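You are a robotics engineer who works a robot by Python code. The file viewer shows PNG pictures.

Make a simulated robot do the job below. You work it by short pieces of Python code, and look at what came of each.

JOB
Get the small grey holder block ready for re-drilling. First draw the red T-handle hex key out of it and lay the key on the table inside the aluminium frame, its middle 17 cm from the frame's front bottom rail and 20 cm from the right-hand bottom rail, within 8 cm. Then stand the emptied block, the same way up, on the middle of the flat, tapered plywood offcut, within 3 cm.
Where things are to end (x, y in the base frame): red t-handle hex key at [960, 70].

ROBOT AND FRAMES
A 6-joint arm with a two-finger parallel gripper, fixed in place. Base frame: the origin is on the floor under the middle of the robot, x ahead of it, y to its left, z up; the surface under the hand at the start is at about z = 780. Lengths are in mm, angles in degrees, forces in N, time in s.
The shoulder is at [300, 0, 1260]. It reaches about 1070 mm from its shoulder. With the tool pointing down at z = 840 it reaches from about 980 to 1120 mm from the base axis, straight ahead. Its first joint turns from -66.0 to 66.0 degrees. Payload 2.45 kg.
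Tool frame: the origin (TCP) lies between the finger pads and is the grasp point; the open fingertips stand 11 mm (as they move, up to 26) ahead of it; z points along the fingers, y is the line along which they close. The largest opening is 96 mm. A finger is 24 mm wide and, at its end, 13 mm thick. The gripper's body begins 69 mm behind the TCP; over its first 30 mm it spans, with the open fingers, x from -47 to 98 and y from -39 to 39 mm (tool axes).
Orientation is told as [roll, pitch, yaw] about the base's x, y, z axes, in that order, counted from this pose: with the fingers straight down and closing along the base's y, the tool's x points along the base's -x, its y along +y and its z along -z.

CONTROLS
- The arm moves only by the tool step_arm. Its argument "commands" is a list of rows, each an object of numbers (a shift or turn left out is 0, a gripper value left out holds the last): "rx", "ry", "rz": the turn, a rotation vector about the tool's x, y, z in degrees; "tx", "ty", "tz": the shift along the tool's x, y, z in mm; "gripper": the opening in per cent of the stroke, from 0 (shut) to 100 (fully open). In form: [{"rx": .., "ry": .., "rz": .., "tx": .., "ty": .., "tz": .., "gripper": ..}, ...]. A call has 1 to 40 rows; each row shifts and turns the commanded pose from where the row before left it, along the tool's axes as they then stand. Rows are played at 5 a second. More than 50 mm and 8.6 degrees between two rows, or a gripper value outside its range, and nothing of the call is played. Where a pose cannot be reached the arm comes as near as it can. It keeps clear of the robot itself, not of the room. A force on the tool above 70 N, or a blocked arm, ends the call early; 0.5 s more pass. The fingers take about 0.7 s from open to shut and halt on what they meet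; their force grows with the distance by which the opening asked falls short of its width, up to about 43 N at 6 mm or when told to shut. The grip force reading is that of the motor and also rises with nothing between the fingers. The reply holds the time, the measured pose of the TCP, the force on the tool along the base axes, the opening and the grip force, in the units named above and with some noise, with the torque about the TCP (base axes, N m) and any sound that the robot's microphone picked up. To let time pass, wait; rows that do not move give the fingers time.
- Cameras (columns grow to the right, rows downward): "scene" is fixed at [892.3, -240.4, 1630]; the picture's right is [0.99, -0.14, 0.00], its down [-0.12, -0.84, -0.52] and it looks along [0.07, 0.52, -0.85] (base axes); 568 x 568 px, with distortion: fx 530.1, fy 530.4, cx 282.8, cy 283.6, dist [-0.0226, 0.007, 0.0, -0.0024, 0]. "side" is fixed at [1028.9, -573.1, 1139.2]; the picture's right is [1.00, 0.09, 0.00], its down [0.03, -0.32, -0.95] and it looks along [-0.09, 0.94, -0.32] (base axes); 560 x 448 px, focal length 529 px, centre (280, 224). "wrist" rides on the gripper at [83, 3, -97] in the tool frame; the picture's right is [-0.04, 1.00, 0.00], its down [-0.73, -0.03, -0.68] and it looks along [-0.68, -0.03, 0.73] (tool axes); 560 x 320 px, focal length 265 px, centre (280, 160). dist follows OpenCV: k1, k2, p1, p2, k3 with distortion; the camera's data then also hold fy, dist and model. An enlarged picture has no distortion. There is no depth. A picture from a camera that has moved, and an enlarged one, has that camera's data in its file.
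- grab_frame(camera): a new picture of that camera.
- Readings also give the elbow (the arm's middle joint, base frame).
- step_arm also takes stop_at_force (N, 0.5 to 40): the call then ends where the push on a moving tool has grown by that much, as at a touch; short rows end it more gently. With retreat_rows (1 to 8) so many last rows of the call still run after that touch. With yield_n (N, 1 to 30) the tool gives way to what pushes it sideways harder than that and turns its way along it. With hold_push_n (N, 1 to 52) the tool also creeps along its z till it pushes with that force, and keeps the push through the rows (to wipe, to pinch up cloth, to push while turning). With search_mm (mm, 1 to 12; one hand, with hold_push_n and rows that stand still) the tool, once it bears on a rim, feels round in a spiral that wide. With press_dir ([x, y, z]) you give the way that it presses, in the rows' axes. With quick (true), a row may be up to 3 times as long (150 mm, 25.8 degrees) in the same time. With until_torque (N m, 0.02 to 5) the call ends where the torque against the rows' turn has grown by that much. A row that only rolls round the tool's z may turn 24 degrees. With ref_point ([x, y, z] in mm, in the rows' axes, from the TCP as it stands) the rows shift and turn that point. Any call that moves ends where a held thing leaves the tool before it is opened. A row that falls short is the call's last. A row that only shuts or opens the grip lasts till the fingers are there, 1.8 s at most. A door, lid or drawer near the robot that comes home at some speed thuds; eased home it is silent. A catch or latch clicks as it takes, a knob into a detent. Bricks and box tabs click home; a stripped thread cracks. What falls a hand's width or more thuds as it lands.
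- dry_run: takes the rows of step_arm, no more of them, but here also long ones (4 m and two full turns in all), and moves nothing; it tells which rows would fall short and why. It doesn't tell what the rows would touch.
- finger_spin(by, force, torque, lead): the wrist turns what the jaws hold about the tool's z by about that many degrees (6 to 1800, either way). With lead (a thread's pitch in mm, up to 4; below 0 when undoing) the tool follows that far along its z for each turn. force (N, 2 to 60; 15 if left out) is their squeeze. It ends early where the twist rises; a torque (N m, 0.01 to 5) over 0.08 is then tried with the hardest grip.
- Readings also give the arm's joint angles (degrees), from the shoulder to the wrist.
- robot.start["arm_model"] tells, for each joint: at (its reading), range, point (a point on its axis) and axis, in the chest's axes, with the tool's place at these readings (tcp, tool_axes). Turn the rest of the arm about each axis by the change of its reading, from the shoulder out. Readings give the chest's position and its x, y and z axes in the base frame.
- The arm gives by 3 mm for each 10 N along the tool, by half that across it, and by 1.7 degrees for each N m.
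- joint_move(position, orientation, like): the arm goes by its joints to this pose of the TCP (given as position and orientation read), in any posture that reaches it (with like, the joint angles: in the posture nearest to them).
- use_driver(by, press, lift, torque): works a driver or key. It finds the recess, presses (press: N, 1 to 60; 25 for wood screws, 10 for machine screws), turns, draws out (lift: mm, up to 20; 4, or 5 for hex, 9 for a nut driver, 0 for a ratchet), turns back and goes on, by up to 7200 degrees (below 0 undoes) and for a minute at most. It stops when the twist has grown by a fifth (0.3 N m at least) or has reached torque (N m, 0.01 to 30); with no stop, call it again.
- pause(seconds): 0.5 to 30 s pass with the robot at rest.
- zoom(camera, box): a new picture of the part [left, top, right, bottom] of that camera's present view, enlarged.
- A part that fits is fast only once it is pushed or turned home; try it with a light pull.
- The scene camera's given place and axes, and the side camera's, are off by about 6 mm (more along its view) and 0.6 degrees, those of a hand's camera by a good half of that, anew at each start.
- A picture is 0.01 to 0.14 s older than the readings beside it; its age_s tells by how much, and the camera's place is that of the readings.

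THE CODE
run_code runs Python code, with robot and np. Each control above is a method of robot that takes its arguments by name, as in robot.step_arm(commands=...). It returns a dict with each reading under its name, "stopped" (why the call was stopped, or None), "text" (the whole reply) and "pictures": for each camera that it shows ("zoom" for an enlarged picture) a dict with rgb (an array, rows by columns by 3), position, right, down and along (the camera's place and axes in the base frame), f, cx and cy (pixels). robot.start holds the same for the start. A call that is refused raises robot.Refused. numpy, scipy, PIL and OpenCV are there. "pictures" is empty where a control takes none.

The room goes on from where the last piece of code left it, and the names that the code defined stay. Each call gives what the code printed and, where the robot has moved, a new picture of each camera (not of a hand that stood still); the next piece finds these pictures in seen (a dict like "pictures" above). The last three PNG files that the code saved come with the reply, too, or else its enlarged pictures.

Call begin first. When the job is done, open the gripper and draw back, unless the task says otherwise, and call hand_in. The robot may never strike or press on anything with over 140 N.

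Request:
begin()

```text
The code runs in /workdir/runs/start0.
clock: 0.0
position: [1010.2, 143.8, 883.8]
orientation: [0.0, 0.1, 0.0]
force: [0.2, 0.0, 1.3]
moment: [0.0, -0.04, 0.04]
opening: 95.9
grip_force: 0.0
joint angles: [-11.5, 45.6, 0.0, 69.5, 0.0, -115.0, 11.5]
elbow: [640.7, 67.1, 979.5]
chest position: [303.4, 0.1, 1259.6]
chest axes: [[1.0, 0.0, -0.002], [0.0, 1.0, -0.0004], [0.002, 0.0004, 1.0]]
at 0 s; pictures: scene, wrist, side
```

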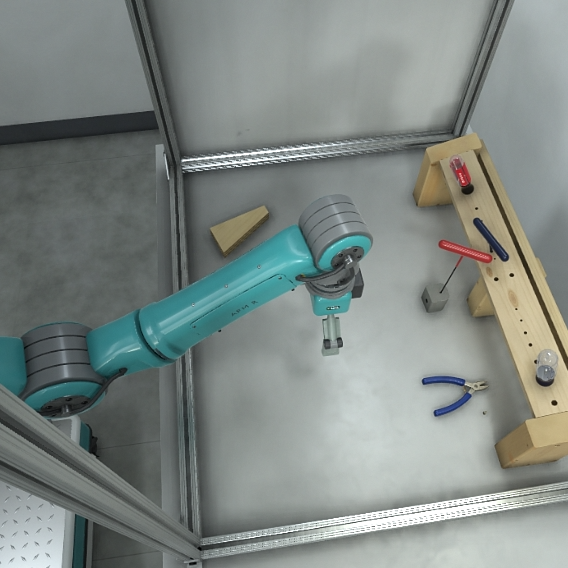

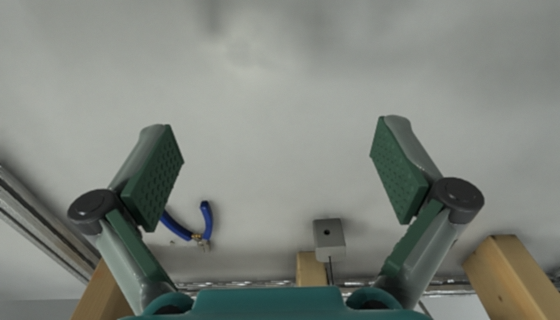

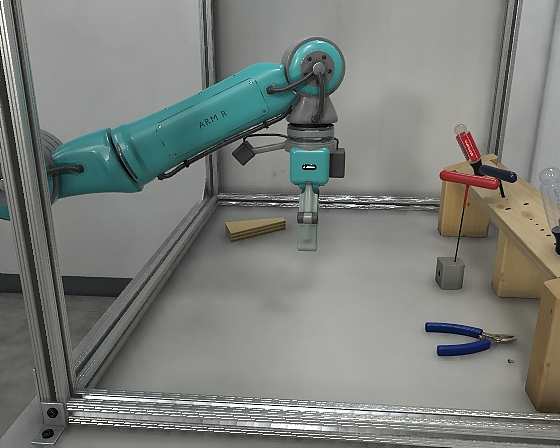

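```python
import numpy as np, json
from PIL import Image
s=robot.start
for k,v in s.items():
    if k!='pictures': print(k, v)
for k,p in s['pictures'].items():
    print(k,{a:(b if a!='rgb' else b.shape) for a,b in p.items()})
z1=robot.zoom(camera='scene',box=[400,215,520,335])
z2=robot.zoom(camera='side',box=[400,160,540,300])
z3=robot.zoom(camera='scene',box=[190,180,290,280])
for z in (z1,z2,z3):
    p=z['pictures']['zoom']; print({a:(b if a!='rgb' else b.shape) for a,b in p.items()})
```

```text
stopped None
text clock: 0.0
position: [1010.2, 143.8, 883.8]
orientation: [0.0, 0.1, 0.0]
force: [0.2, 0.0, 1.3]
moment: [0.0, -0.04, 0.04]
opening: 95.9
grip_force: 0.0
joint angles: [-11.5, 45.6, 0.0, 69.5, 0.0, -115.0, 11.5]
elbow: [640.7, 67.1, 979.5]
chest position: [303.4, 0.1, 1259.6]
chest axes: [[1.0, 0.0, -0.002], [0.0, 1.0, -0.0004], [0.002, 0.0004, 1.0]]
clock 0.0
position [1010.2, 143.8, 883.8]
orientation [0.0, 0.1, 0.0]
force [0.2, 0.0, 1.3]
moment [0.0, -0.04, 0.04]
opening 95.9
grip_force 0.0
joint angles [-11.5, 45.6, 0.0, 69.5, 0.0, -115.0, 11.5]
elbow [640.7, 67.1, 979.5]
chest position [303.4, 0.1, 1259.6]
chest axes [[1.0, 0.0, -0.002], [0.0, 1.0, -0.0004], [0.002, 0.0004, 1.0]]
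arm_model {'at': [-11.51, 45.58, 0.0, 69.47, -0.02, -114.98, 11.51], 'range': [[-64.0, 64.0], [-84.0, 124.0], [0.0, 0.0], [2.0, 147.0], [-164.0, 164.0], [-115.0, 115.0], [-172.0, 172.0]], 'point': [[-2.8, -0.5, 101.0], [-2.6, -0.4, 1.0], [91.1, 18.6, -92.3], [337.7, 68.9, -280.6], [466.9, 95.2, -264.0], [705.0, 143.7, -149.9], [705.2, 143.7, -219.9]], 'axis': [[0.002, 0.0004, -1.0], [0.1996, -0.9799, 0.0001], [0.0, 0.0, 0.0], [0.1996, -0.9799, 0.0001], [0.8869, 0.1807, 0.4252], [0.1995, -0.9799, 0.0003], [0.0031, 0.0003, -1.0]], 'slides': [False, False, False, False, False, False, False], 'tcp': [705.7, 143.7, -371.5], 'tool_axes': [[-1.0, 0.0, -0.0031], [0.0, 1.0, 0.0003], [0.0031, 0.0003, -1.0]]}
scene {'position': array([ 892.3, -240.4, 1630. ]), 'right': array([ 0.9904, -0.1384,  0.    ]), 'down': array([-0.1181, -0.845 , -0.5216]), 'along': array([ 0.0722,  0.5166, -0.8532]), 'f': 530.1, 'cx': 282.8, 'cy': 283.6, 'fy': 530.4, 'dist': array([-0.0226,  0.007 ,  0.    , -0.0024,  0.    ]), 'model': 'radial', 'age_s': 0.065, 'rgb': (568, 568, 3)}
wrist {'position': array([928.1, 146.9, 980.6]), 'right': array([ 0.0393,  0.9992, -0.    ]), 'down': array([ 0.7353, -0.0289,  0.6771]), 'along': array([ 0.6765, -0.0267, -0.7359]), 'f': 265.3, 'cx': 280.0, 'cy': 160.0, 'age_s': 0.038, 'rgb': (320, 560, 3)}
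side {'position': array([1028.9, -573.1, 1139.2]), 'right': array([0.9959, 0.0905, 0.    ]), 'down': array([ 0.0291, -0.3197, -0.9471]), 'along': array([-0.0857,  0.9432, -0.3211]), 'f': 528.9, 'cx': 280.0, 'cy': 224.0, 'age_s': 0.055, 'rgb': (448, 560, 3)}
{'position': array([ 892.3, -240.4, 1630. ]), 'right': array([ 0.9904, -0.1384,  0.    ]), 'down': array([-0.1181, -0.845 , -0.5216]), 'along': array([ 0.0722,  0.5166, -0.8532]), 'f': 2476.1, 'cx': -548.9, 'cy': 324.5, 'age_s': 0.065, 'rgb': (568, 568, 3)}
{'position': array([1028.9, -573.1, 1139.2]), 'right': array([0.9959, 0.0905, 0.    ]), 'down': array([ 0.0291, -0.3197, -0.9471]), 'along': array([-0.0857,  0.9432, -0.3211]), 'f': 1692.6, 'cx': -328.0, 'cy': 204.8, 'age_s': 0.055, 'rgb': (448, 560, 3)}
{'position': array([ 892.3, -240.4, 1630. ]), 'right': array([ 0.9904, -0.1384,  0.    ]), 'down': array([-0.1181, -0.845 , -0.5216]), 'along': array([ 0.0722,  0.5166, -0.8532]), 'f': 3010.1, 'cx': 526.7, 'cy': 588.5, 'age_s': 0.065, 'rgb': (568, 568, 3)}
at 0 s; pictures: 002_zoom.png, 003_zoom.png, 004_zoom.png
```

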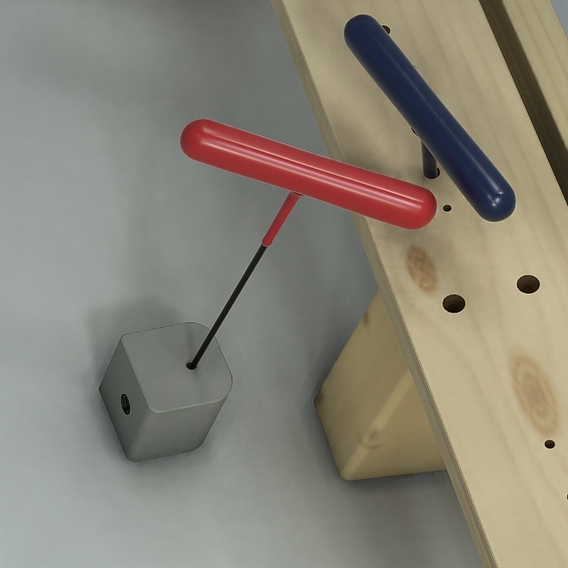

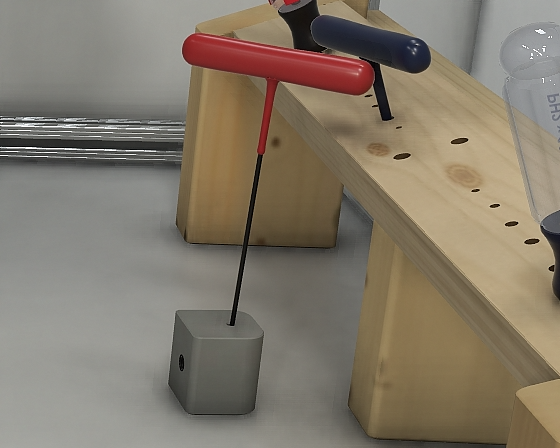

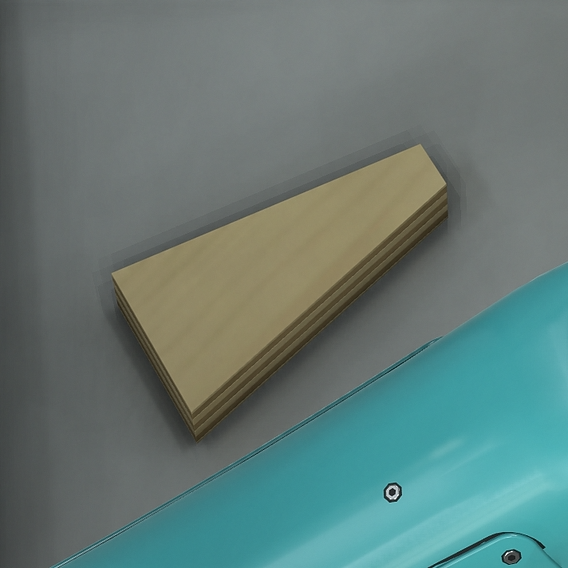

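```python
import cv2
from scipy.spatial.transform import Rotation as Rot
def ray(p,u,v):
    f=p['f']; fy=p.get('fy',f)
    x=(u-p['cx'])/f; y=(v-p['cy'])/fy
    if 'dist' in p and p['dist'] is not None:
        K=np.array([[f,0,p['cx']],[0,fy,p['cy']],[0,0,1.]])
        x,y=cv2.undistortPoints(np.array([[[u,v]]],float),K,np.array(p['dist'],float))[0,0]
    d=np.array(p['right'])*x+np.array(p['down'])*y+np.array(p['along'])
    return np.array(p['position'],float), d/np.linalg.norm(d)
def tri(*obs):
    A=np.zeros((3,3));b=np.zeros(3);rs=[]
    for p,u,v in obs:
        o,d=ray(p,u,v);M=np.eye(3)-np.outer(d,d);A+=M;b+=M@o;rs.append((o,M))
    X=np.linalg.solve(A,b)
    return X.round(1),[round(float(np.linalg.norm(M@(X-o))),1) for o,M in rs]
def onz(p,u,v,z):
    o,d=ray(p,u,v);return (o+d*(z-o[2])/d[2]).round(1)
def proj(p,X):
    d=np.array(X,float)-p['position'];c=np.array([d@p['right'],d@p['down'],d@p['along']])
    if 'dist' in p and p['dist'] is not None:
        K=np.array([[p['f'],0,p['cx']],[0,p.get('fy',p['f']),p['cy']],[0,0,1.]])
        return cv2.projectPoints(c[None],np.zeros(3),np.zeros(3),K,np.array(p['dist'],float))[0].ravel().round(1)
    return np.array([p['cx']+p['f']*c[0]/c[2],p['cy']+p['f']*c[1]/c[2]]).round(1)
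A=z1['pictures']['zoom'];B=z2['pictures']['zoom'];C=z3['pictures']['zoom']
print('hole',tri((A,192,366),(B,231,325)))
print('sleeve end',tri((A,266,245),(B,261,154)))
print('handle L',tri((A,203,142),(B,198,50)))
print('handle R',tri((A,416,207),(B,358,77)))
print('handle mid',tri((A,309,174),(B,276,63)))
print('side hole',tri((A,126,404),(B,181,363)))
print('top corner backleft',tri((A,122,335),(B,176,311)))
print('top corner frontleft',tri((A,152,411),(B,194,337)))
print('bottom corner frontleft',tri((A,131,460),(B,187,413)))
print('blue L',tri((A,364,34),(B,327,32)))
print('blue R',tri((A,495,201),(B,414,55)))
z4=robot.zoom(camera='side',box=[210,190,300,262]);D=z4['pictures']['zoom']
z5=robot.zoom(camera='wrist',box=[290,200,370,300]);E=z5['pictures']['zoom']
z6=robot.zoom(camera='side',box=[420,240,480,300]);F=z6['pictures']['zoom']
```

```text
hole (array([1228.7,  187.4,  829.5]), [3.7, 3.7])
sleeve end (array([1232.4,  185.3,  914.7]), [3.3, 3.3])
handle L (array([1203.2,  201.6,  958.7]), [3.2, 3.2])
handle R (array([1265.5,  168.4,  956.1]), [3.6, 3.6])
handle mid (array([1234.4,  185. ,  957.5]), [3.5, 3.5])
side hole (array([1207.1,  184.9,  810.2]), [3.8, 3.8])
top corner backleft (array([1206.6,  204.5,  828.9]), [3.8, 3.8])
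top corner frontleft (array([1208.3,  170.6,  829.8]), [3.7, 3.7])
bottom corner frontleft (array([1209.2,  170.6,  791. ]), [4.1, 4.1])
blue L (array([1269.8,  236.5,  960.6]), [3.4, 3.4])
blue R (array([1284.7,  159.6,  968.5]), [3.5, 3.5])
at 0 s; pictures: 005_zoom.png, 006_zoom.png, 007_zoom.png
```

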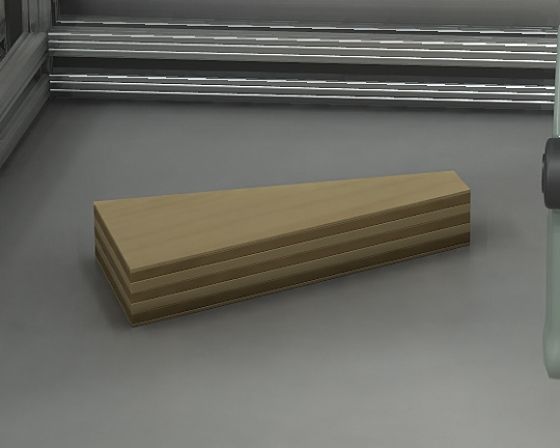

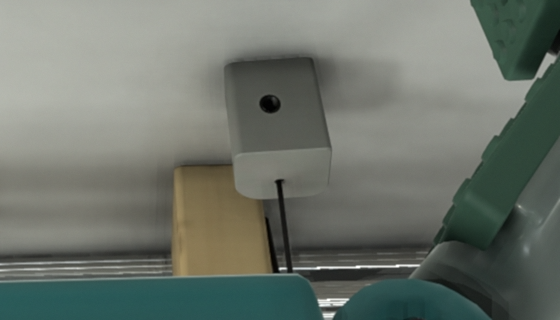

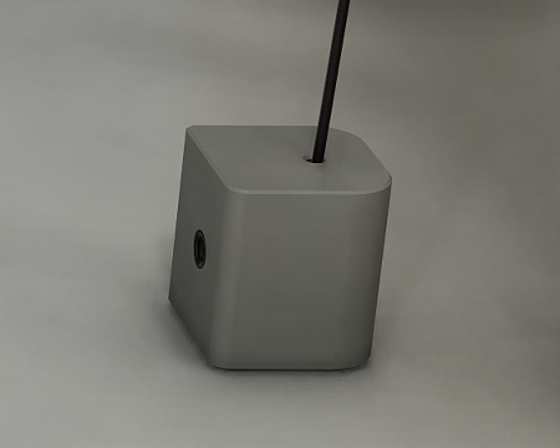

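```python
for n,(a,b) in {'wideBack':((112,274),(94,202)),'wideFront':((191,413),(132,269)),'narrowBack':((420,144),(453,170)),'narrowFront':((446,183),(470,189)),'wideFrontBot':((197,441),(133,326))}.items():
    print(n,tri((C,*a),(D,*b)))
print('hole',tri((A,192,366),(B,231,325),(E,280,181)), tri((A,192,366),(E,280,181)),tri((B,231,325),(E,280,181)))
print('sidehole',tri((A,126,404),(B,181,363),(E,270,103)),tri((A,126,404),(E,270,103)),tri((B,181,363),(E,270,103)))
S=s['pictures']
for c in S: print(c,proj(S[c],s['position']), proj(S[c],[960,70,780]))
z7=robot.zoom(camera='scene',box=[290,280,380,370]);G=z7['pictures']['zoom']
z8=robot.zoom(camera='side',box=[260,170,360,260]);H=z8['pictures']['zoom']
print(proj(G,s['position']),proj(H,s['position']))
z9=robot.zoom(camera='side',box=[240,20,400,200])
```

```text
wideBack (array([835.5, 400.2, 808.4]), [3.5, 3.5])
wideFront (array([858.1, 339.1, 808.4]), [3.0, 3.0])
narrowBack (array([946.2, 442.1, 809. ]), [3.9, 3.9])
narrowFront (array([953.1, 423.7, 808.7]), [3.8, 3.8])
wideFrontBot (array([858.1, 340.3, 789.9]), [3.4, 3.4])
hole (array([1230.3,  192.8,  825.6]), [5.0, 3.7, 2.1]) (array([1237.1,  194.5,  820.6]), [1.8, 1.8]) (array([1227.1,  194.3,  826.2]), [0.6, 0.6])
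sidehole (array([1208.4,  190. ,  806.3]), [5.0, 3.8, 2.0]) (array([1215.5,  192. ,  800.3]), [1.4, 1.4]) (array([1205.1,  191.3,  806.9]), [0.6, 0.6])
scene [322.7 315.4] [297.1 386.6]
wrist [280.3 149.4] [162.9 -10.6]
side [312.2 232.5] [272.4 320.4]
[206.1 223.3] [291.  310.9]
at 0 s; pictures: 008_zoom.png, 009_zoom.png, 010_zoom.png
```

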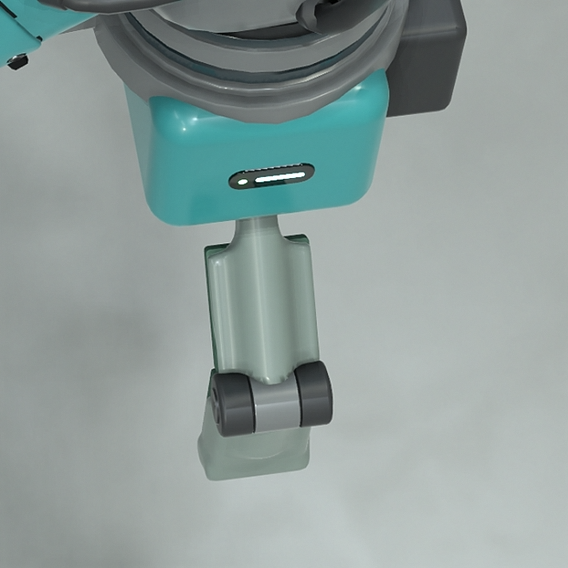

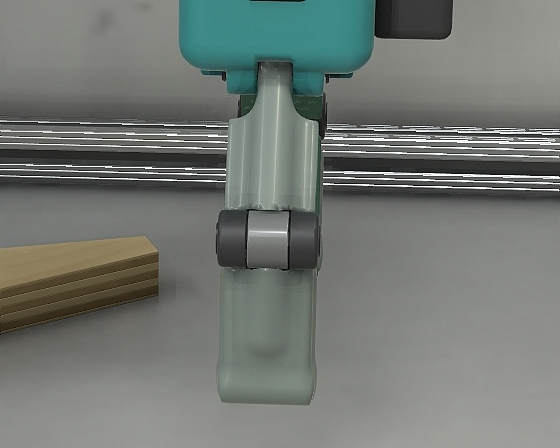

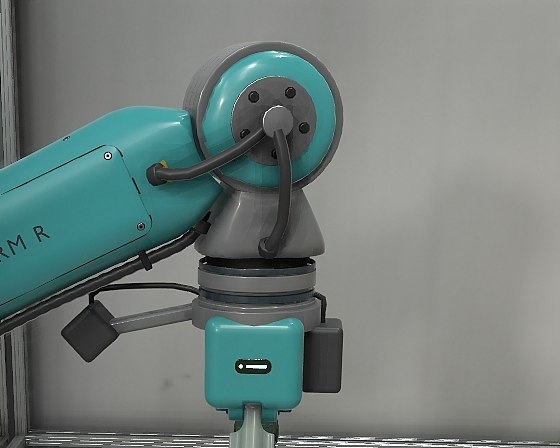

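```python
from scipy.optimize import least_squares
R0=np.diag([-1.,1,-1])
def Rof(o): return Rot.from_euler('xyz',o,degrees=True).as_matrix()@R0
AM=s['arm_model'];CP=np.array(s['chest position']);CA=np.array(s['chest axes']).T
def fk(q,full=False):
    R=np.eye(3);t=np.zeros(3);pts=[]
    for i in range(7):
        p=np.array(AM['point'][i]);a=np.array(AM['axis'][i])
        pts.append(CP+CA@(R@p+t))
        if np.linalg.norm(a)<.5: continue
        Ri=Rot.from_rotvec(a/np.linalg.norm(a)*np.radians(q[i]-AM['at'][i])).as_matrix()
        t=t+R@(p-Ri@p);R=R@Ri
    P=CP+CA@(R@np.array(AM['tcp'])+t);RR=CA@R@np.array(AM['tool_axes']).T
    return (P,RR,pts) if full else (P,RR)
idx=[0,1,3,4,5,6];RG=np.array(AM['range'])
def ik(P,R,q0):
    def f(x):
        q=np.zeros(7);q[idx]=x;p,r=fk(q)
        return np.r_[p-P,300*Rot.from_matrix(r@R.T).as_rotvec()]
    x0=np.clip(np.array(q0,float)[idx],RG[idx,0]+.01,RG[idx,1]-.01)
    r=least_squares(f,x0,bounds=(RG[idx,0],RG[idx,1]));q=np.zeros(7);q[idx]=r.x
    return q,np.linalg.norm(r.fun)
print(fk(s['joint angles']))
np.set_printoptions(suppress=True,precision=1,linewidth=150)
for a in (20,30,35,40,45,50):
    R=Rof([0,-90,a]);P=np.array([1232,190,922.])-18*R[:,2]
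    q,e=ik(P,R,[-5,35,0,30,60,-30,-60]);print(a,q,round(e,1),fk(q,True)[2][3])
Sc,Sd=S['scene'],S['side']
for n,uv in {'frontleft corner inner':(186,172),'frontright inner':(202,538),'right rail far':(567,483),'left rail far':(420,148)}.items(): print(n,onz(Sc,*uv,785),onz(Sc,*uv,825))
za=robot.zoom(camera='side',box=[0,300,185,448]);zb=robot.zoom(camera='scene',box=[130,480,230,568]);zc=robot.zoom(camera='scene',box=[400,120,568,480])
```

```text
(array([1008.46714333,  143.61681856,  887.07957061]), array([[-1.00000559e+00, -1.47395364e-04,  1.54998193e-03],
       [-1.48638866e-04,  1.00000006e+00,  3.14256998e-04],
       [-1.55002851e-03,  3.14026791e-04, -1.00000568e+00]]))
20 [ -8.7  40.1   0.   52.3  78.1 -11.5 -77.8] 0.0 [615.2  47.9 946.4]
30 [ -5.6  42.7   0.   47.6  89.4 -24.4 -89.4] 0.0 [631.3  31.9 961.2]
35 [ -4.1  44.9   0.   43.5  92.7 -30.9 -93.1] 0.0 [643.2  24.3 974.1]
40 [ -2.8  47.9   0.   37.8  95.7 -37.4 -97.1] 0.0 [658.3  17.  992.6]
45 [  -1.6   52.4    0.    29.1   98.9  -44.1 -102.4] 0.0 [ 678.4   10.  1021.3]
50 [  -0.5   61.2    0.    11.2  104.4  -51.4 -112.6] 3.2 [ 710.7    3.6 1082.1]
frontleft corner inner [797.1 577.8 785. ] [801.6 539.1 825. ]
frontright inner [ 788.4 -140.5  785. ] [ 793.4 -145.3  825. ]
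right rail far [1346.6 -143.9  785. ] [1325.1 -148.4  825. ]
left rail far [1315.5  579.   785. ] [1295.5  540.2  825. ]
at 0 s; pictures: 011_zoom.png, 012_zoom.png, 013_zoom.png
```

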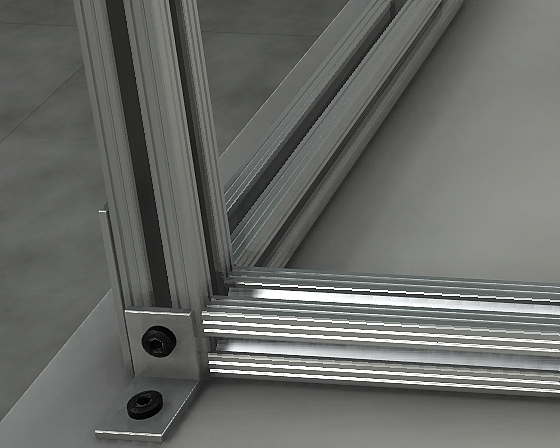

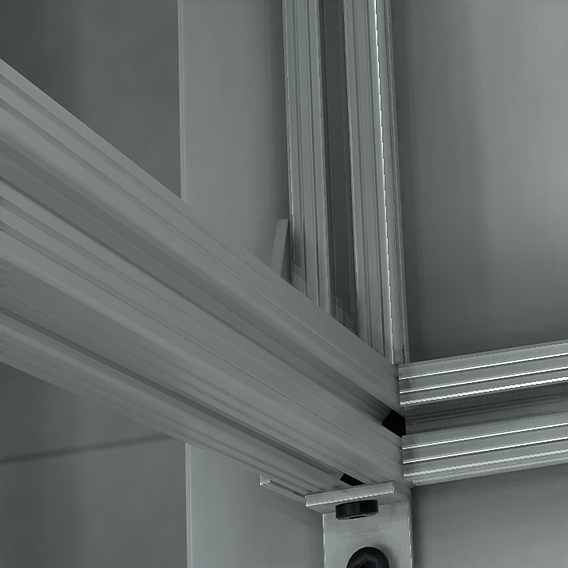

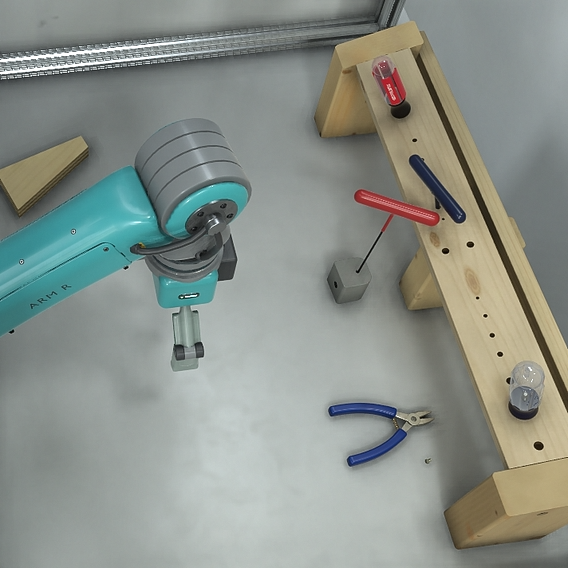

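```python
print('rack hole1',tri((A,454,303),(B,402,156)),'rack hole2',tri((A,528,284),(B,459,141)))
zz=tri((A,454,303),(B,402,156))[0][2]
for uv in [(272,0),(380,282),(487,567)]: print('edge',onz(A,*uv,zz))
print('screwdriver',tri((Sc,547,357),(Sd,549,177)))
print('pliers',onz(Sc,423,381,792),onz(Sc,436,413,792),onz(Sc,488,385,792))
print('leg',onz(A,342,480,788),onz(A,314,402,788))
state={'r':s}
def cur():
    r=state['r'];return np.array(r['position'],float),Rof(r['orientation'])
def rows_for(way,P=None,R=None,step=20,astep=4,grip=None):
    if P is None: P,R=cur()
    rows=[];poses=[]
    for (P1,R1) in way:
        P1=np.array(P1,float);rv=Rot.from_matrix(R.T@R1).as_rotvec()
        n=max(1,int(np.ceil(max(np.linalg.norm(P1-P)/step,np.degrees(np.linalg.norm(rv))/astep))))
        Pp,Rp=P,R
        for i in range(1,n+1):
            Pi=P+(P1-P)*i/n;Ri=R@Rot.from_rotvec(rv*i/n).as_matrix()
            t=Rp.T@(Pi-Pp);w=np.degrees(rv/n)
            row=dict(tx=float(t[0]),ty=float(t[1]),tz=float(t[2]),rx=float(w[0]),ry=float(w[1]),rz=float(w[2]))
            if grip is not None: row['gripper']=grip
            rows.append(row);poses.append((Pi,Ri));Pp,Rp=Pi,Ri
        P,R=P1,R1
    return rows,poses
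def check(poses,q=None,every=3):
    q=np.array(state['r']['joint angles'] if q is None else q,float)
    for i,(P,R) in enumerate(poses):
        q,e=ik(P,R,q)
        if i%every==0 or i==len(poses)-1 or e>1:
            pts=fk(q,True)[2];el,wr=pts[3],pts[5]
            zr=el[2]+(wr[2]-el[2])*(770-el[0])/(wr[0]-el[0])
            print(i,P,q,'err',round(e,1),'el',el,'wr',wr,'z@rail',round(zr))
    return q
def show(r):
    state['r']=r
    print({k:r[k] for k in ('clock','position','orientation','force','moment','opening','grip_force','joint angles','stopped') if k in r})
    extra=[l for l in r['text'].split('\n') if not any(l.startswith(k) for k in ('clock','position','orientation','force','moment','opening','grip_force','joint angles','elbow','chest'))]
    if extra: print(extra)
    return r
def go(way,step=20,astep=4,grip=None,**kw):
    rows,poses=rows_for(way,step=step,astep=astep,grip=grip)
    for i in range(0,len(rows),40):
        r=show(robot.step_arm(commands=rows[i:i+40],**kw))
        if r['stopped']: break
    return r
way=[([1080,130,920],Rof([0,-35,20])),([1140,115,935],Rof([0,-90,40]))]
rows,poses=rows_for(way);print(len(rows));check(poses)
print(robot.dry_run(commands=rows)['text'])
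```

```text
rack hole1 (array([1281.4,  147.1,  927. ]), [3.5, 3.5]) rack hole2 (array([1304. ,  146.8,  934.4]), [3.6, 3.6])
edge [1264.9  280.4  927. ]
edge [1263.5  158.6  927. ]
edge [1261.6   51.9  927. ]
screwdriver (array([1259. ,  -20.3, 1011.6]), [3.0, 3.0])
pliers [1169.1   45.7  792. ] [1175.2  -10.4  792. ] [1275.1   23.4  792. ]
leg [1292.5  152.8  788. ] [1292.9  187.5  788. ]
26
0 [1016.5  142.5  887.1] [ -11.3   45.     0.    70.6   -0.  -112.5    9.5] err 0.0 el [638.1  67.1 975. ] wr [1004.7  140.3 1108.4] z@rail 1023
3 [1035.6  138.8  897. ] [ -10.5   42.7    0.    75.7    0.7 -105.7    3.7] err 0.0 el [627.5  60.4 961.4] wr [ 988.1  127.4 1113.1] z@rail 1021
6 [1054.6  135.   906.8] [ -9.4  40.5   0.   79.7   2.6 -98.   -2.2] err 0.0 el [616.8  52.2 948.7] wr [ 973.9  111.5 1111.9] z@rail 1019
9 [1073.7  131.3  916.7] [ -8.   38.5   0.   82.5   5.8 -89.5  -8.5] err 0.0 el [606.8  42.9 937.4] wr [ 963.1   93.2 1105. ] z@rail 1014
12 [1088.  128.  922.] [ -6.   35.6   0.   84.7  12.1 -79.6 -13.9] err 0.0 el [591.7  30.2 922.4] wr [ 951.5   68.  1085.9] z@rail 1003
15 [1100.  125.  925.] [ -3.7  32.8   0.   85.1  20.9 -68.6 -20.4] err 0.0 el [576.   17.4 908.7] wr [ 943.3   41.2 1057.4] z@rail 987
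18 [1112.  122.  928.] [ -1.5  31.    0.   83.1  32.6 -57.8 -30.3] err 0.0 el [565.2   6.6 900.1] wr [ 942.3   16.6 1023.9] z@rail 967
21 [1124.  119.  931.] [  0.4  30.5   0.   78.4  48.9 -48.6 -45.5] err 0.0 el [562.1  -2.2 897.8] wr [949.   -4.9 986.9] z@rail 946
24 [1136.  116.  934.] [  1.9  31.7   0.   70.7  71.  -43.5 -67.1] err 0.0 el [569.4  -9.3 903.3] wr [963.6 -22.5 948. ] z@rail 926
25 [1140.  115.  935.] [  2.3  32.5   0.   67.4  79.3 -43.3 -75.4] err 0.0 el [574.5 -11.4 907.3] wr [970.2 -27.4 935. ] z@rail 921
every row is in reach
at 0 s; pictures: scene, wrist, side
```

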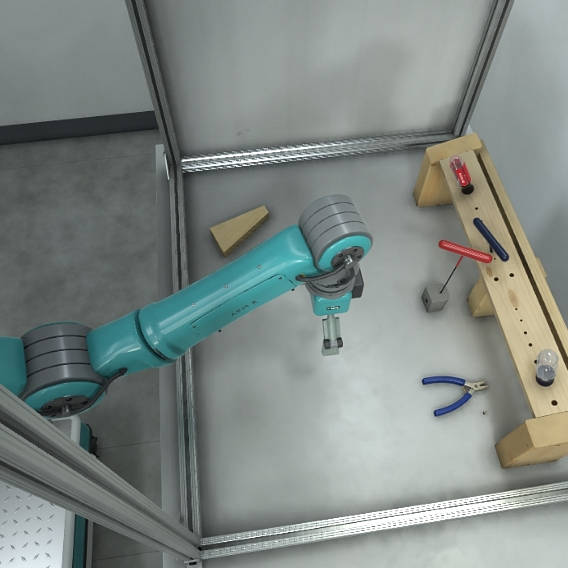

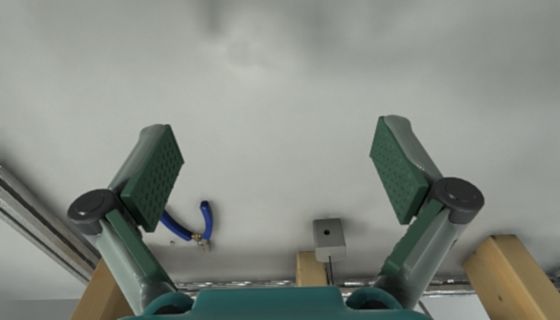

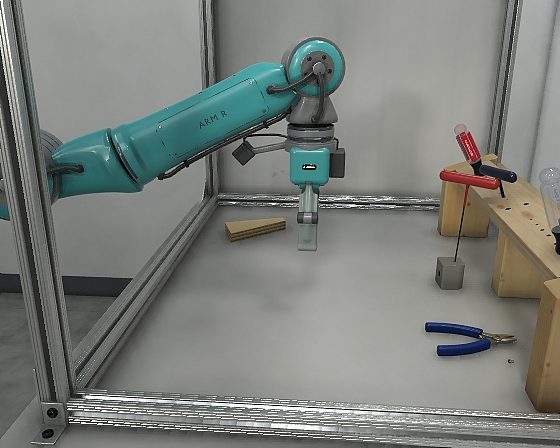

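```python
r=show(robot.step_arm(commands=[{'gripper':0}]+[{}]*4))
cal=[]
def zm(cam,X,half,pics=None):
    p=(pics or state['r']['pictures'])[cam] if (pics or state['r']['pictures']) else seen[cam]
    u,v=proj(p,X);h,w=p['rgb'].shape[:2];hw=half*w/h
    u=min(max(u,hw),w-hw);v=min(max(v,half),h-half)
    return robot.zoom(camera=cam,box=[int(round(u-hw)),int(round(v-half)),int(round(u+hw)),int(round(v+half))])['pictures']['zoom']
P,R=cur();T=P+26*R[:,2]
c0=[zm('scene',T,47),zm('side',T,38),zm('wrist',T,50)]
for c in c0: print(proj(c,T),proj(c,T+12*R[:,0]),proj(c,T-12*R[:,0]))
```

```text
{'clock': 2.4, 'position': [1008.9, 142.7, 884.4], 'orientation': [-0.1, 0.2, 0.0], 'force': [0.1, 0.0, 0.1], 'moment': [-0.03, -0.02, 0.01], 'opening': 0.0, 'grip_force': 34.7, 'joint angles': [-11.5, 45.7, 0.0, 69.5, -0.1, -115.3, 11.5], 'stopped': None}
['mean force: [0.06, 0.1, 0.0]', "joints allow a turn about the tool's z of: [160.0, -180.0]"]
[283.3 286.2] [239.6 291.6] [326.9 280.8]
[282.2 225.1] [233.4 223.3] [331.1 226.9]
[279.3 169.9] [276.  108.9] [282.2 224.6]
at 2 s; pictures: scene, wrist, side, 017_zoom.png, 018_zoom.png, 019_zoom.png
```

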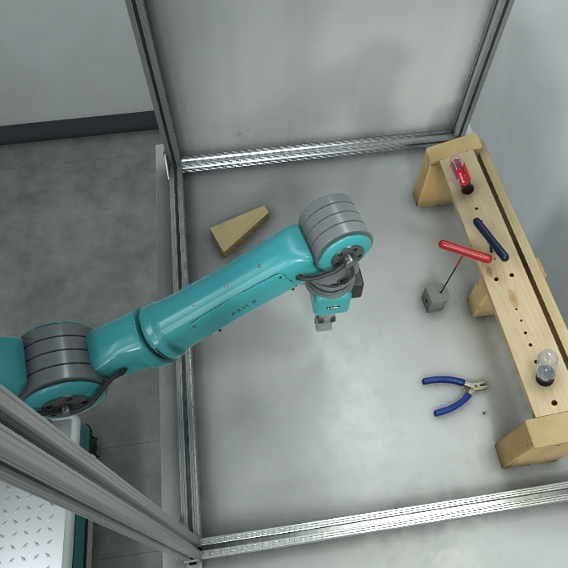

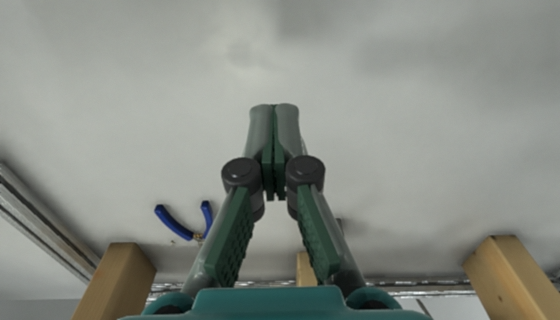

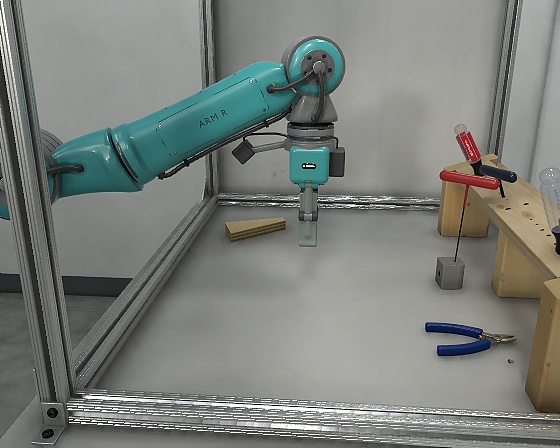

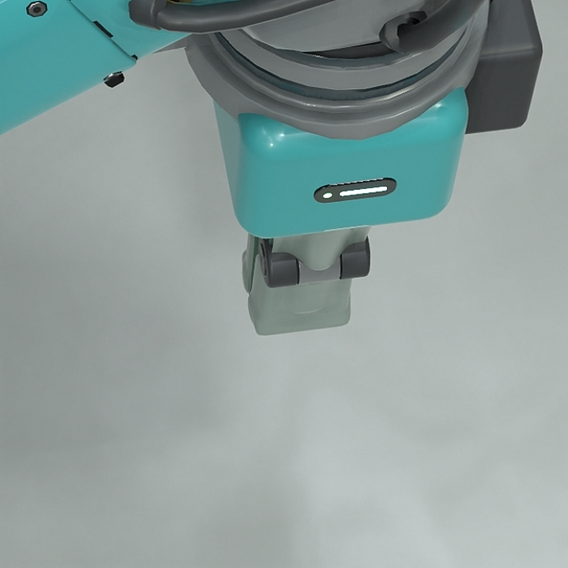

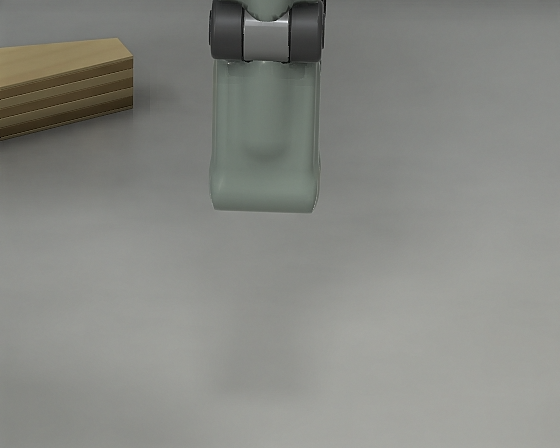

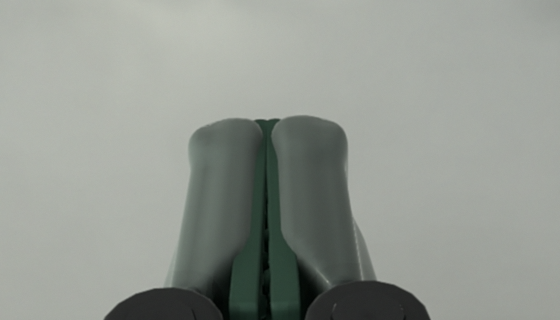

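```python
r=go([([1080,130,920],Rof([0,-35,20])),([1140,115,935],Rof([0,-90,40]))],grip=45)
W=[]
W.append(dict(r=r,pics=r['pictures']))
```

```text
{'clock': 8.0, 'position': [1139.5, 116.3, 935.6], 'orientation': [176.0, -89.8, -136.1], 'force': [-0.5, 1.0, -0.2], 'moment': [0.0, 0.01, 0.02], 'opening': 42.8, 'grip_force': 0.1, 'joint angles': [2.2, 32.3, 0.0, 68.2, 78.9, -43.1, -74.8], 'stopped': None}
["joints allow a turn about the tool's z of: [240.0, -90.0]"]
at 8 s; pictures: scene, wrist, side
```

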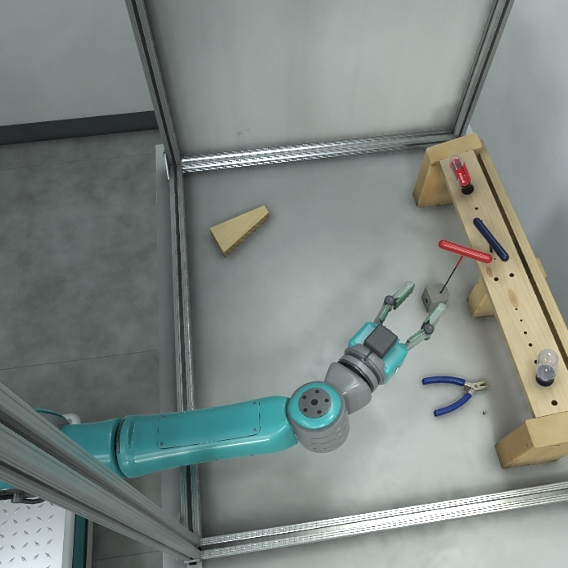

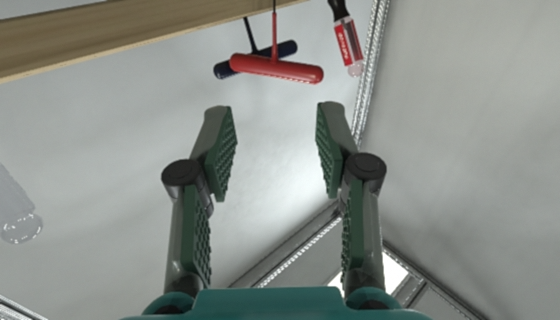

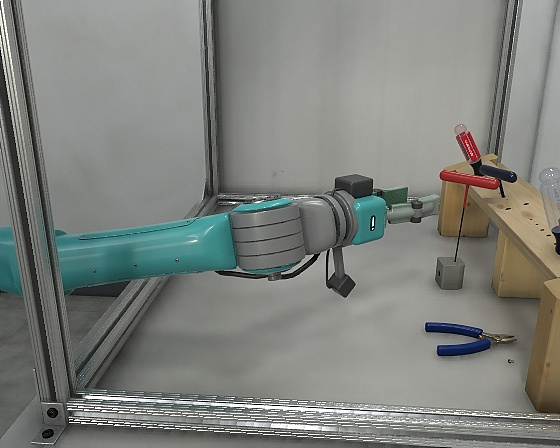

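```python
w1=robot.zoom(camera='wrist',box=[200,0,358,90])['pictures']['zoom']
R40=Rof([0,-90,40])
r=go([([1180,149,922],R40)])
w2=robot.zoom(camera='wrist',box=[190,0,383,130])['pictures']['zoom']
```

```text
{'clock': 9.1, 'position': [1178.5, 148.7, 920.3], 'orientation': [156.4, -89.8, -116.4], 'force': [0.3, 0.8, 0.6], 'moment': [0.01, -0.01, 0.01], 'opening': 42.8, 'grip_force': 0.0, 'joint angles': [-0.5, 38.8, 0.0, 55.1, 85.7, -39.5, -84.2], 'stopped': None}
["joints allow a turn about the tool's z of: [250.0, -80.0]"]
at 9 s; pictures: scene, wrist, side, 023_zoom.png, 025_zoom.png
```

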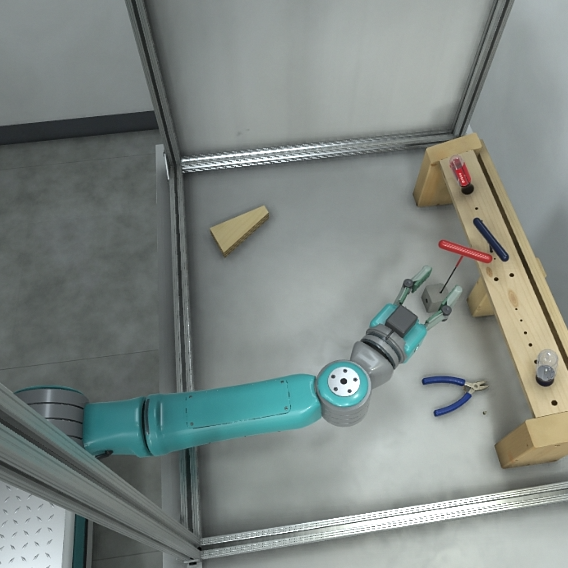

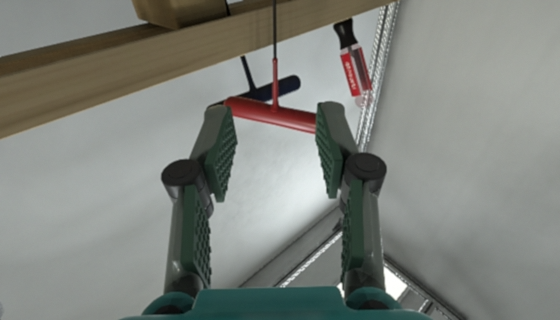

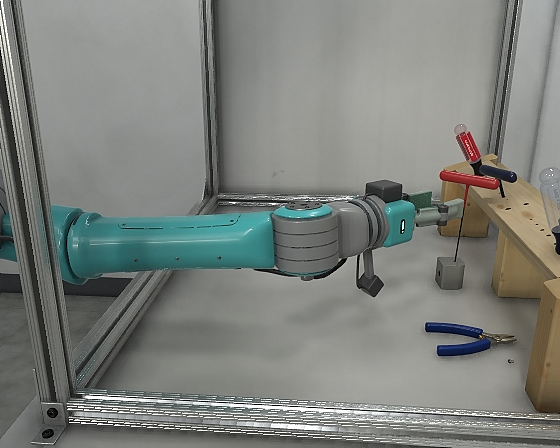

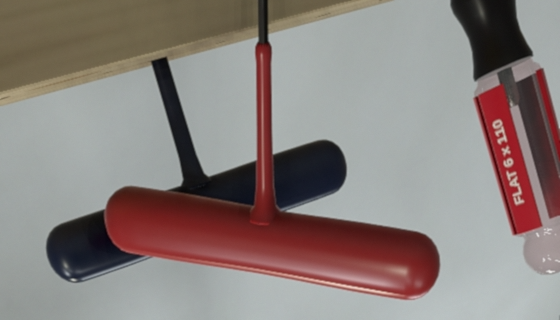

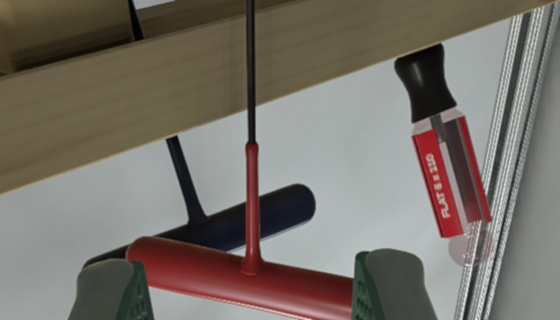

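```python
print('sleeve end ww',tri((w1,263.5,45),(w2,251.5,144)))
print('sleeve end w2+side',tri((B,261,154),(w2,251.5,144)),'w2+scene',tri((A,266,245),(w2,251.5,144)))
print('sleeve top ww',tri((w1,264.5,217),(w2,253,267)))
print('sleeve top w2+side',tri((B,272,82),(w2,253,267)))
print('handle R ww',tri((w1,128,217),(w2,145,260)))
P,R=cur()
for X in (tri((w1,263.5,45),(w2,251.5,144))[0],tri((w1,264.5,217),(w2,253,267))[0]): print(R.T@(X-P))
a1=zm('side',P+30*R[:,2],45);a2=zm('scene',P+30*R[:,2],55)
for c in (a1,a2): print(proj(c,P+24*R[:,2]+21.4*R[:,1]),proj(c,P+24*R[:,2]-21.4*R[:,1]))
```

```text
sleeve end ww (array([1236.8,  193.2,  907.7]), [0.1, 0.1])
sleeve end w2+side (array([1233.5,  193.3,  909. ]), [3.0, 3.0]) w2+scene (array([1238.3,  191.7,  907.4]), [2.1, 2.1])
sleeve top ww (array([1237.1,  191.3,  944. ]), [0.2, 0.2])
sleeve top w2+side (array([1233.9,  191.2,  944.4]), [2.4, 2.4])
handle R ww (array([1269.1,  172.9,  948. ]), [0.2, 0.2])
[12.8 -3.4 73.2]
[-23.5  -5.   72.3]
[207.1 208.4] [328.5 244.4]
[214.  258.9] [331.1 337.7]
at 9 s; pictures: 027_zoom.png, 028_zoom.png
```

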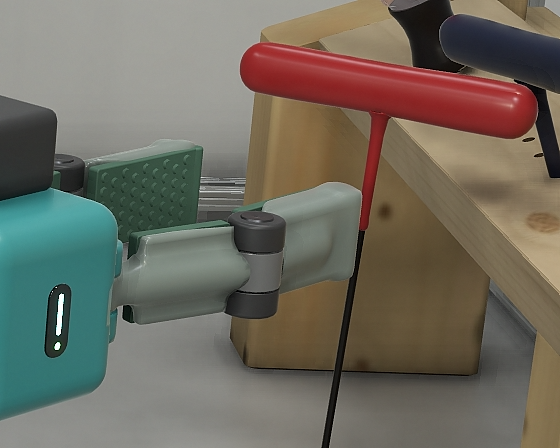

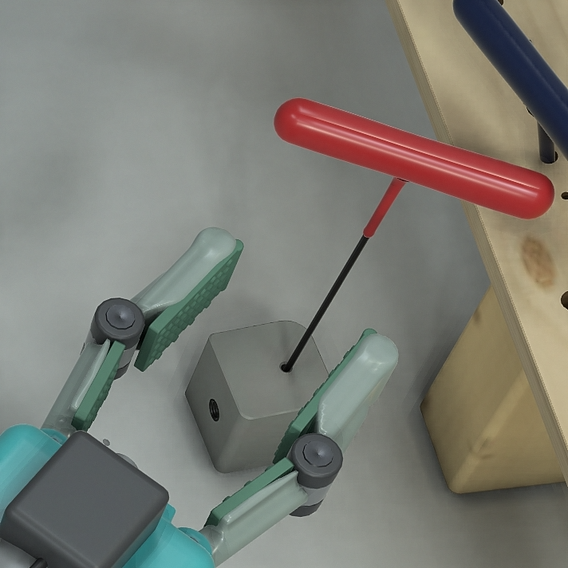

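```python
def plane(p,a,b):
    o,d1=ray(p,*a);_,d2=ray(p,*b);n=np.cross(d1,d2);n/=np.linalg.norm(n);return n,n@o
def lineAtY(pl,y):
    M=np.array([n for n,_ in pl]);b=np.array([c for _,c in pl])
    xz=np.linalg.lstsq(M[:,[0,2]],b-M[:,1]*y,rcond=None)[0];return xz
pl=[plane(w1,(0,105),(385,1)),plane(w2,(0,192),(555,5))]
for y in (150,190): print(y,lineAtY(pl,y),lineAtY(pl+[plane(A,(272,0),(487,567))],y))
shaft=np.array([1237,192.5,923.])+1.7*R40[:,1]
Pg=shaft-17*R40[:,2];print(Pg)
r=go([(Pg-25*R40[:,2],R40)],step=10,grip=19)
r=show(robot.step_arm(commands=[{}]*3))
w3=robot.zoom(camera='wrist',box=[190,40,383,150])['pictures']['zoom']
P,R=cur();a1=zm('side',P+30*R[:,2],45);a2=zm('scene',P+30*R[:,2],47)
```

```text
150 [1290.6  922.1] [1269.7  914.4]
190 [1289.   921.5] [1270.2  914.5]
[1222.9  182.9  923. ]
{'clock': 10.4, 'position': [1204.6, 165.5, 925.5], 'orientation': [-46.3, -89.6, 86.2], 'force': [-0.4, 0.4, 0.3], 'moment': [-0.04, -0.02, 0.0], 'opening': 18.0, 'grip_force': 0.1, 'joint angles': [-1.8, 43.8, 0.0, 46.5, 89.4, -38.1, -89.5], 'stopped': None}
["joints allow a turn about the tool's z of: [260.0, -80.0]"]
{'clock': 11.0, 'position': [1205.2, 166.6, 926.2], 'orientation': [-42.0, -89.6, 82.0], 'force': [0.3, 0.2, -0.2], 'moment': [-0.01, -0.02, -0.01], 'opening': 18.0, 'grip_force': 0.0, 'joint angles': [-1.9, 43.9, 0.0, 46.4, 89.4, -38.0, -89.6], 'stopped': None}
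['mean force: [-0.14, -0.03, 0.06]', "joints allow a turn about the tool's z of: [260.0, -80.0]"]
at 11 s; pictures: scene, wrist, side, 031_zoom.png, 032_zoom.png, 033_zoom.png
```

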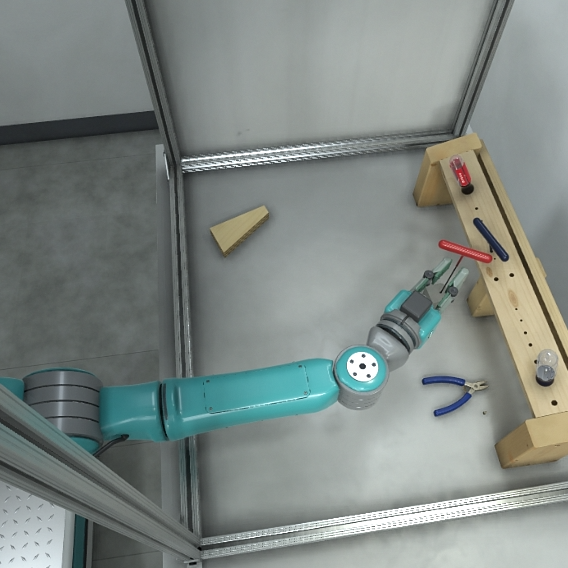

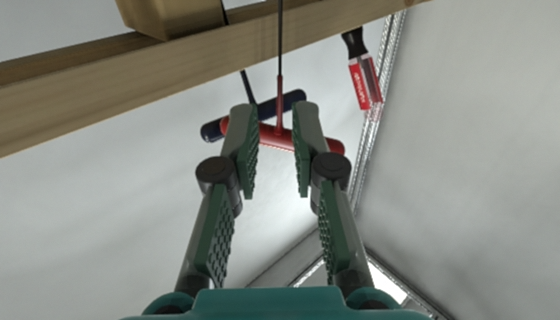

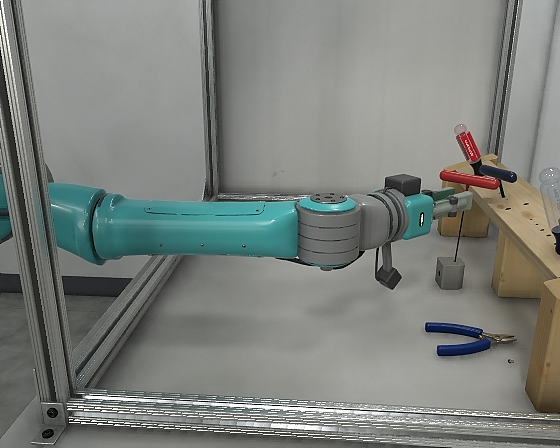

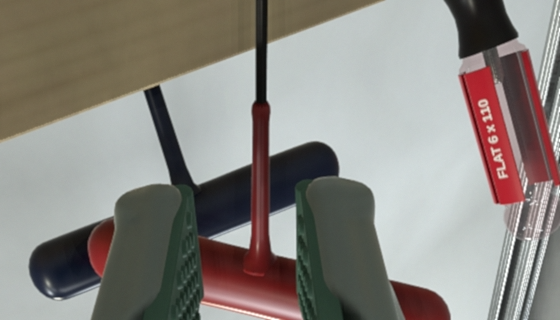

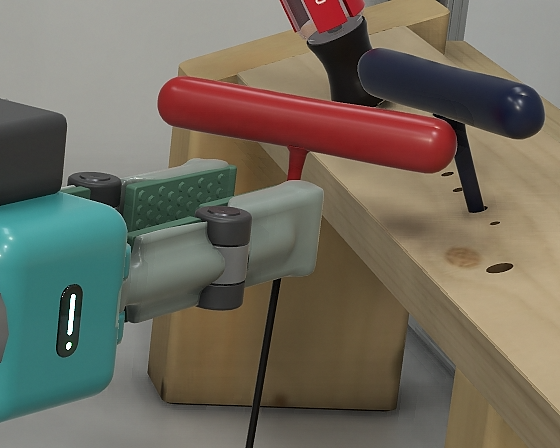

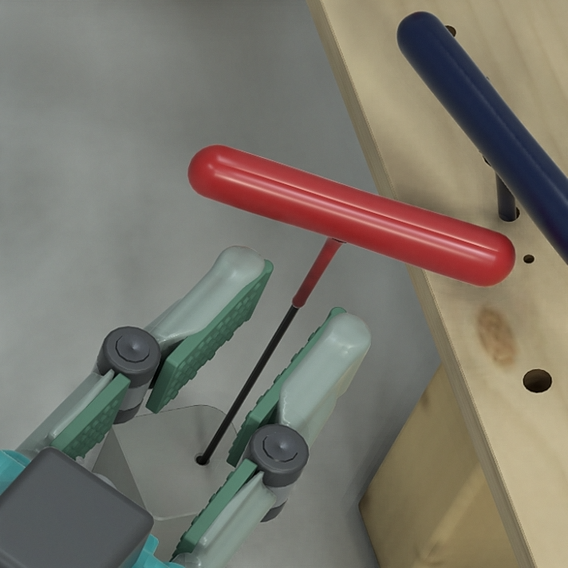

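```python
X1=tri((w1,263.5,45),(w2,251.5,144),(w3,261,104));X2=tri((w1,264.5,217),(w2,253,267),(w3,260,267));print(X1,X2)
P,R=cur()
def tool(X): return R.T@(np.array(X)-P)
def ontoolz(p,u,v,z):
    o,d=ray(p,u,v);o=R.T@(o-P);d=R.T@d;return o+d*(z-o[2])/d[2]
def ontoolx(p,u,v,x):
    o,d=ray(p,u,v);o=R.T@(o-P);d=R.T@d;return o+d*(x-o[0])/d[0]
print(tool(X1[0]),tool(X2[0]))
print('sleeve by w3',ontoolz(w3,261,104,40.5),ontoolz(w3,260,267,39.5))
print('tips',ontoolx(w3,191,187,11),ontoolx(w3,298,182,11))
Image.fromarray(w3['rgb'][130:300,140:360]).resize((880,680),Image.BICUBIC).save('c.png')
```

```text
(array([1242. ,  198. ,  909.6]), [0.7, 1.1, 1.4]) (array([1238.9,  193.5,  945.2]), [0.8, 0.6, 1.2])
[16.3  0.5 48.5] [-19.2  -1.1  43. ]
sleeve by w3 [21.   1.9 40.5] [-16.2   0.1  39.5]
tips [ 11.  -11.5  28.4] [11.   8.3 28.8]
at 11 s; pictures: c.png
```

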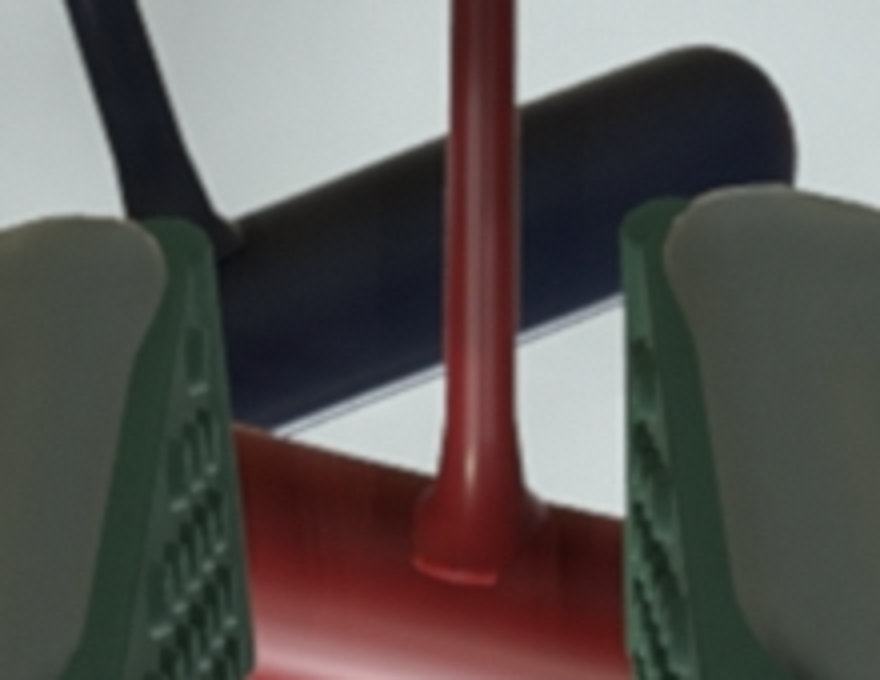

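```python
r=show(robot.step_arm(commands=[{'ty':2.3,'tx':2.5,'tz':3}]+[{'tz':5}]*4+[{}]*2,stop_at_force=4))
w4=robot.zoom(camera='wrist',box=[190,60,383,170])['pictures']['zoom']
P,R=cur();a1=zm('side',P+20*R[:,2],45);a2=zm('scene',P+20*R[:,2],47)
```

```text
{'clock': 12.6, 'position': [1221.8, 183.7, 922.0], 'orientation': [-43.4, -89.7, 83.3], 'force': [0.7, -0.1, -0.6], 'moment': [0.0, 0.06, 0.02], 'opening': 18.0, 'grip_force': 0.1, 'joint angles': [-3.1, 48.2, 0.0, 37.9, 95.0, -36.9, -96.6], 'stopped': None}
['mean force: [0.25, -0.01, 0.25]', "joints allow a turn about the tool's z of: [270.0, -70.0]"]
at 13 s; pictures: scene, wrist, side, 036_zoom.png, 037_zoom.png, 038_zoom.png
```

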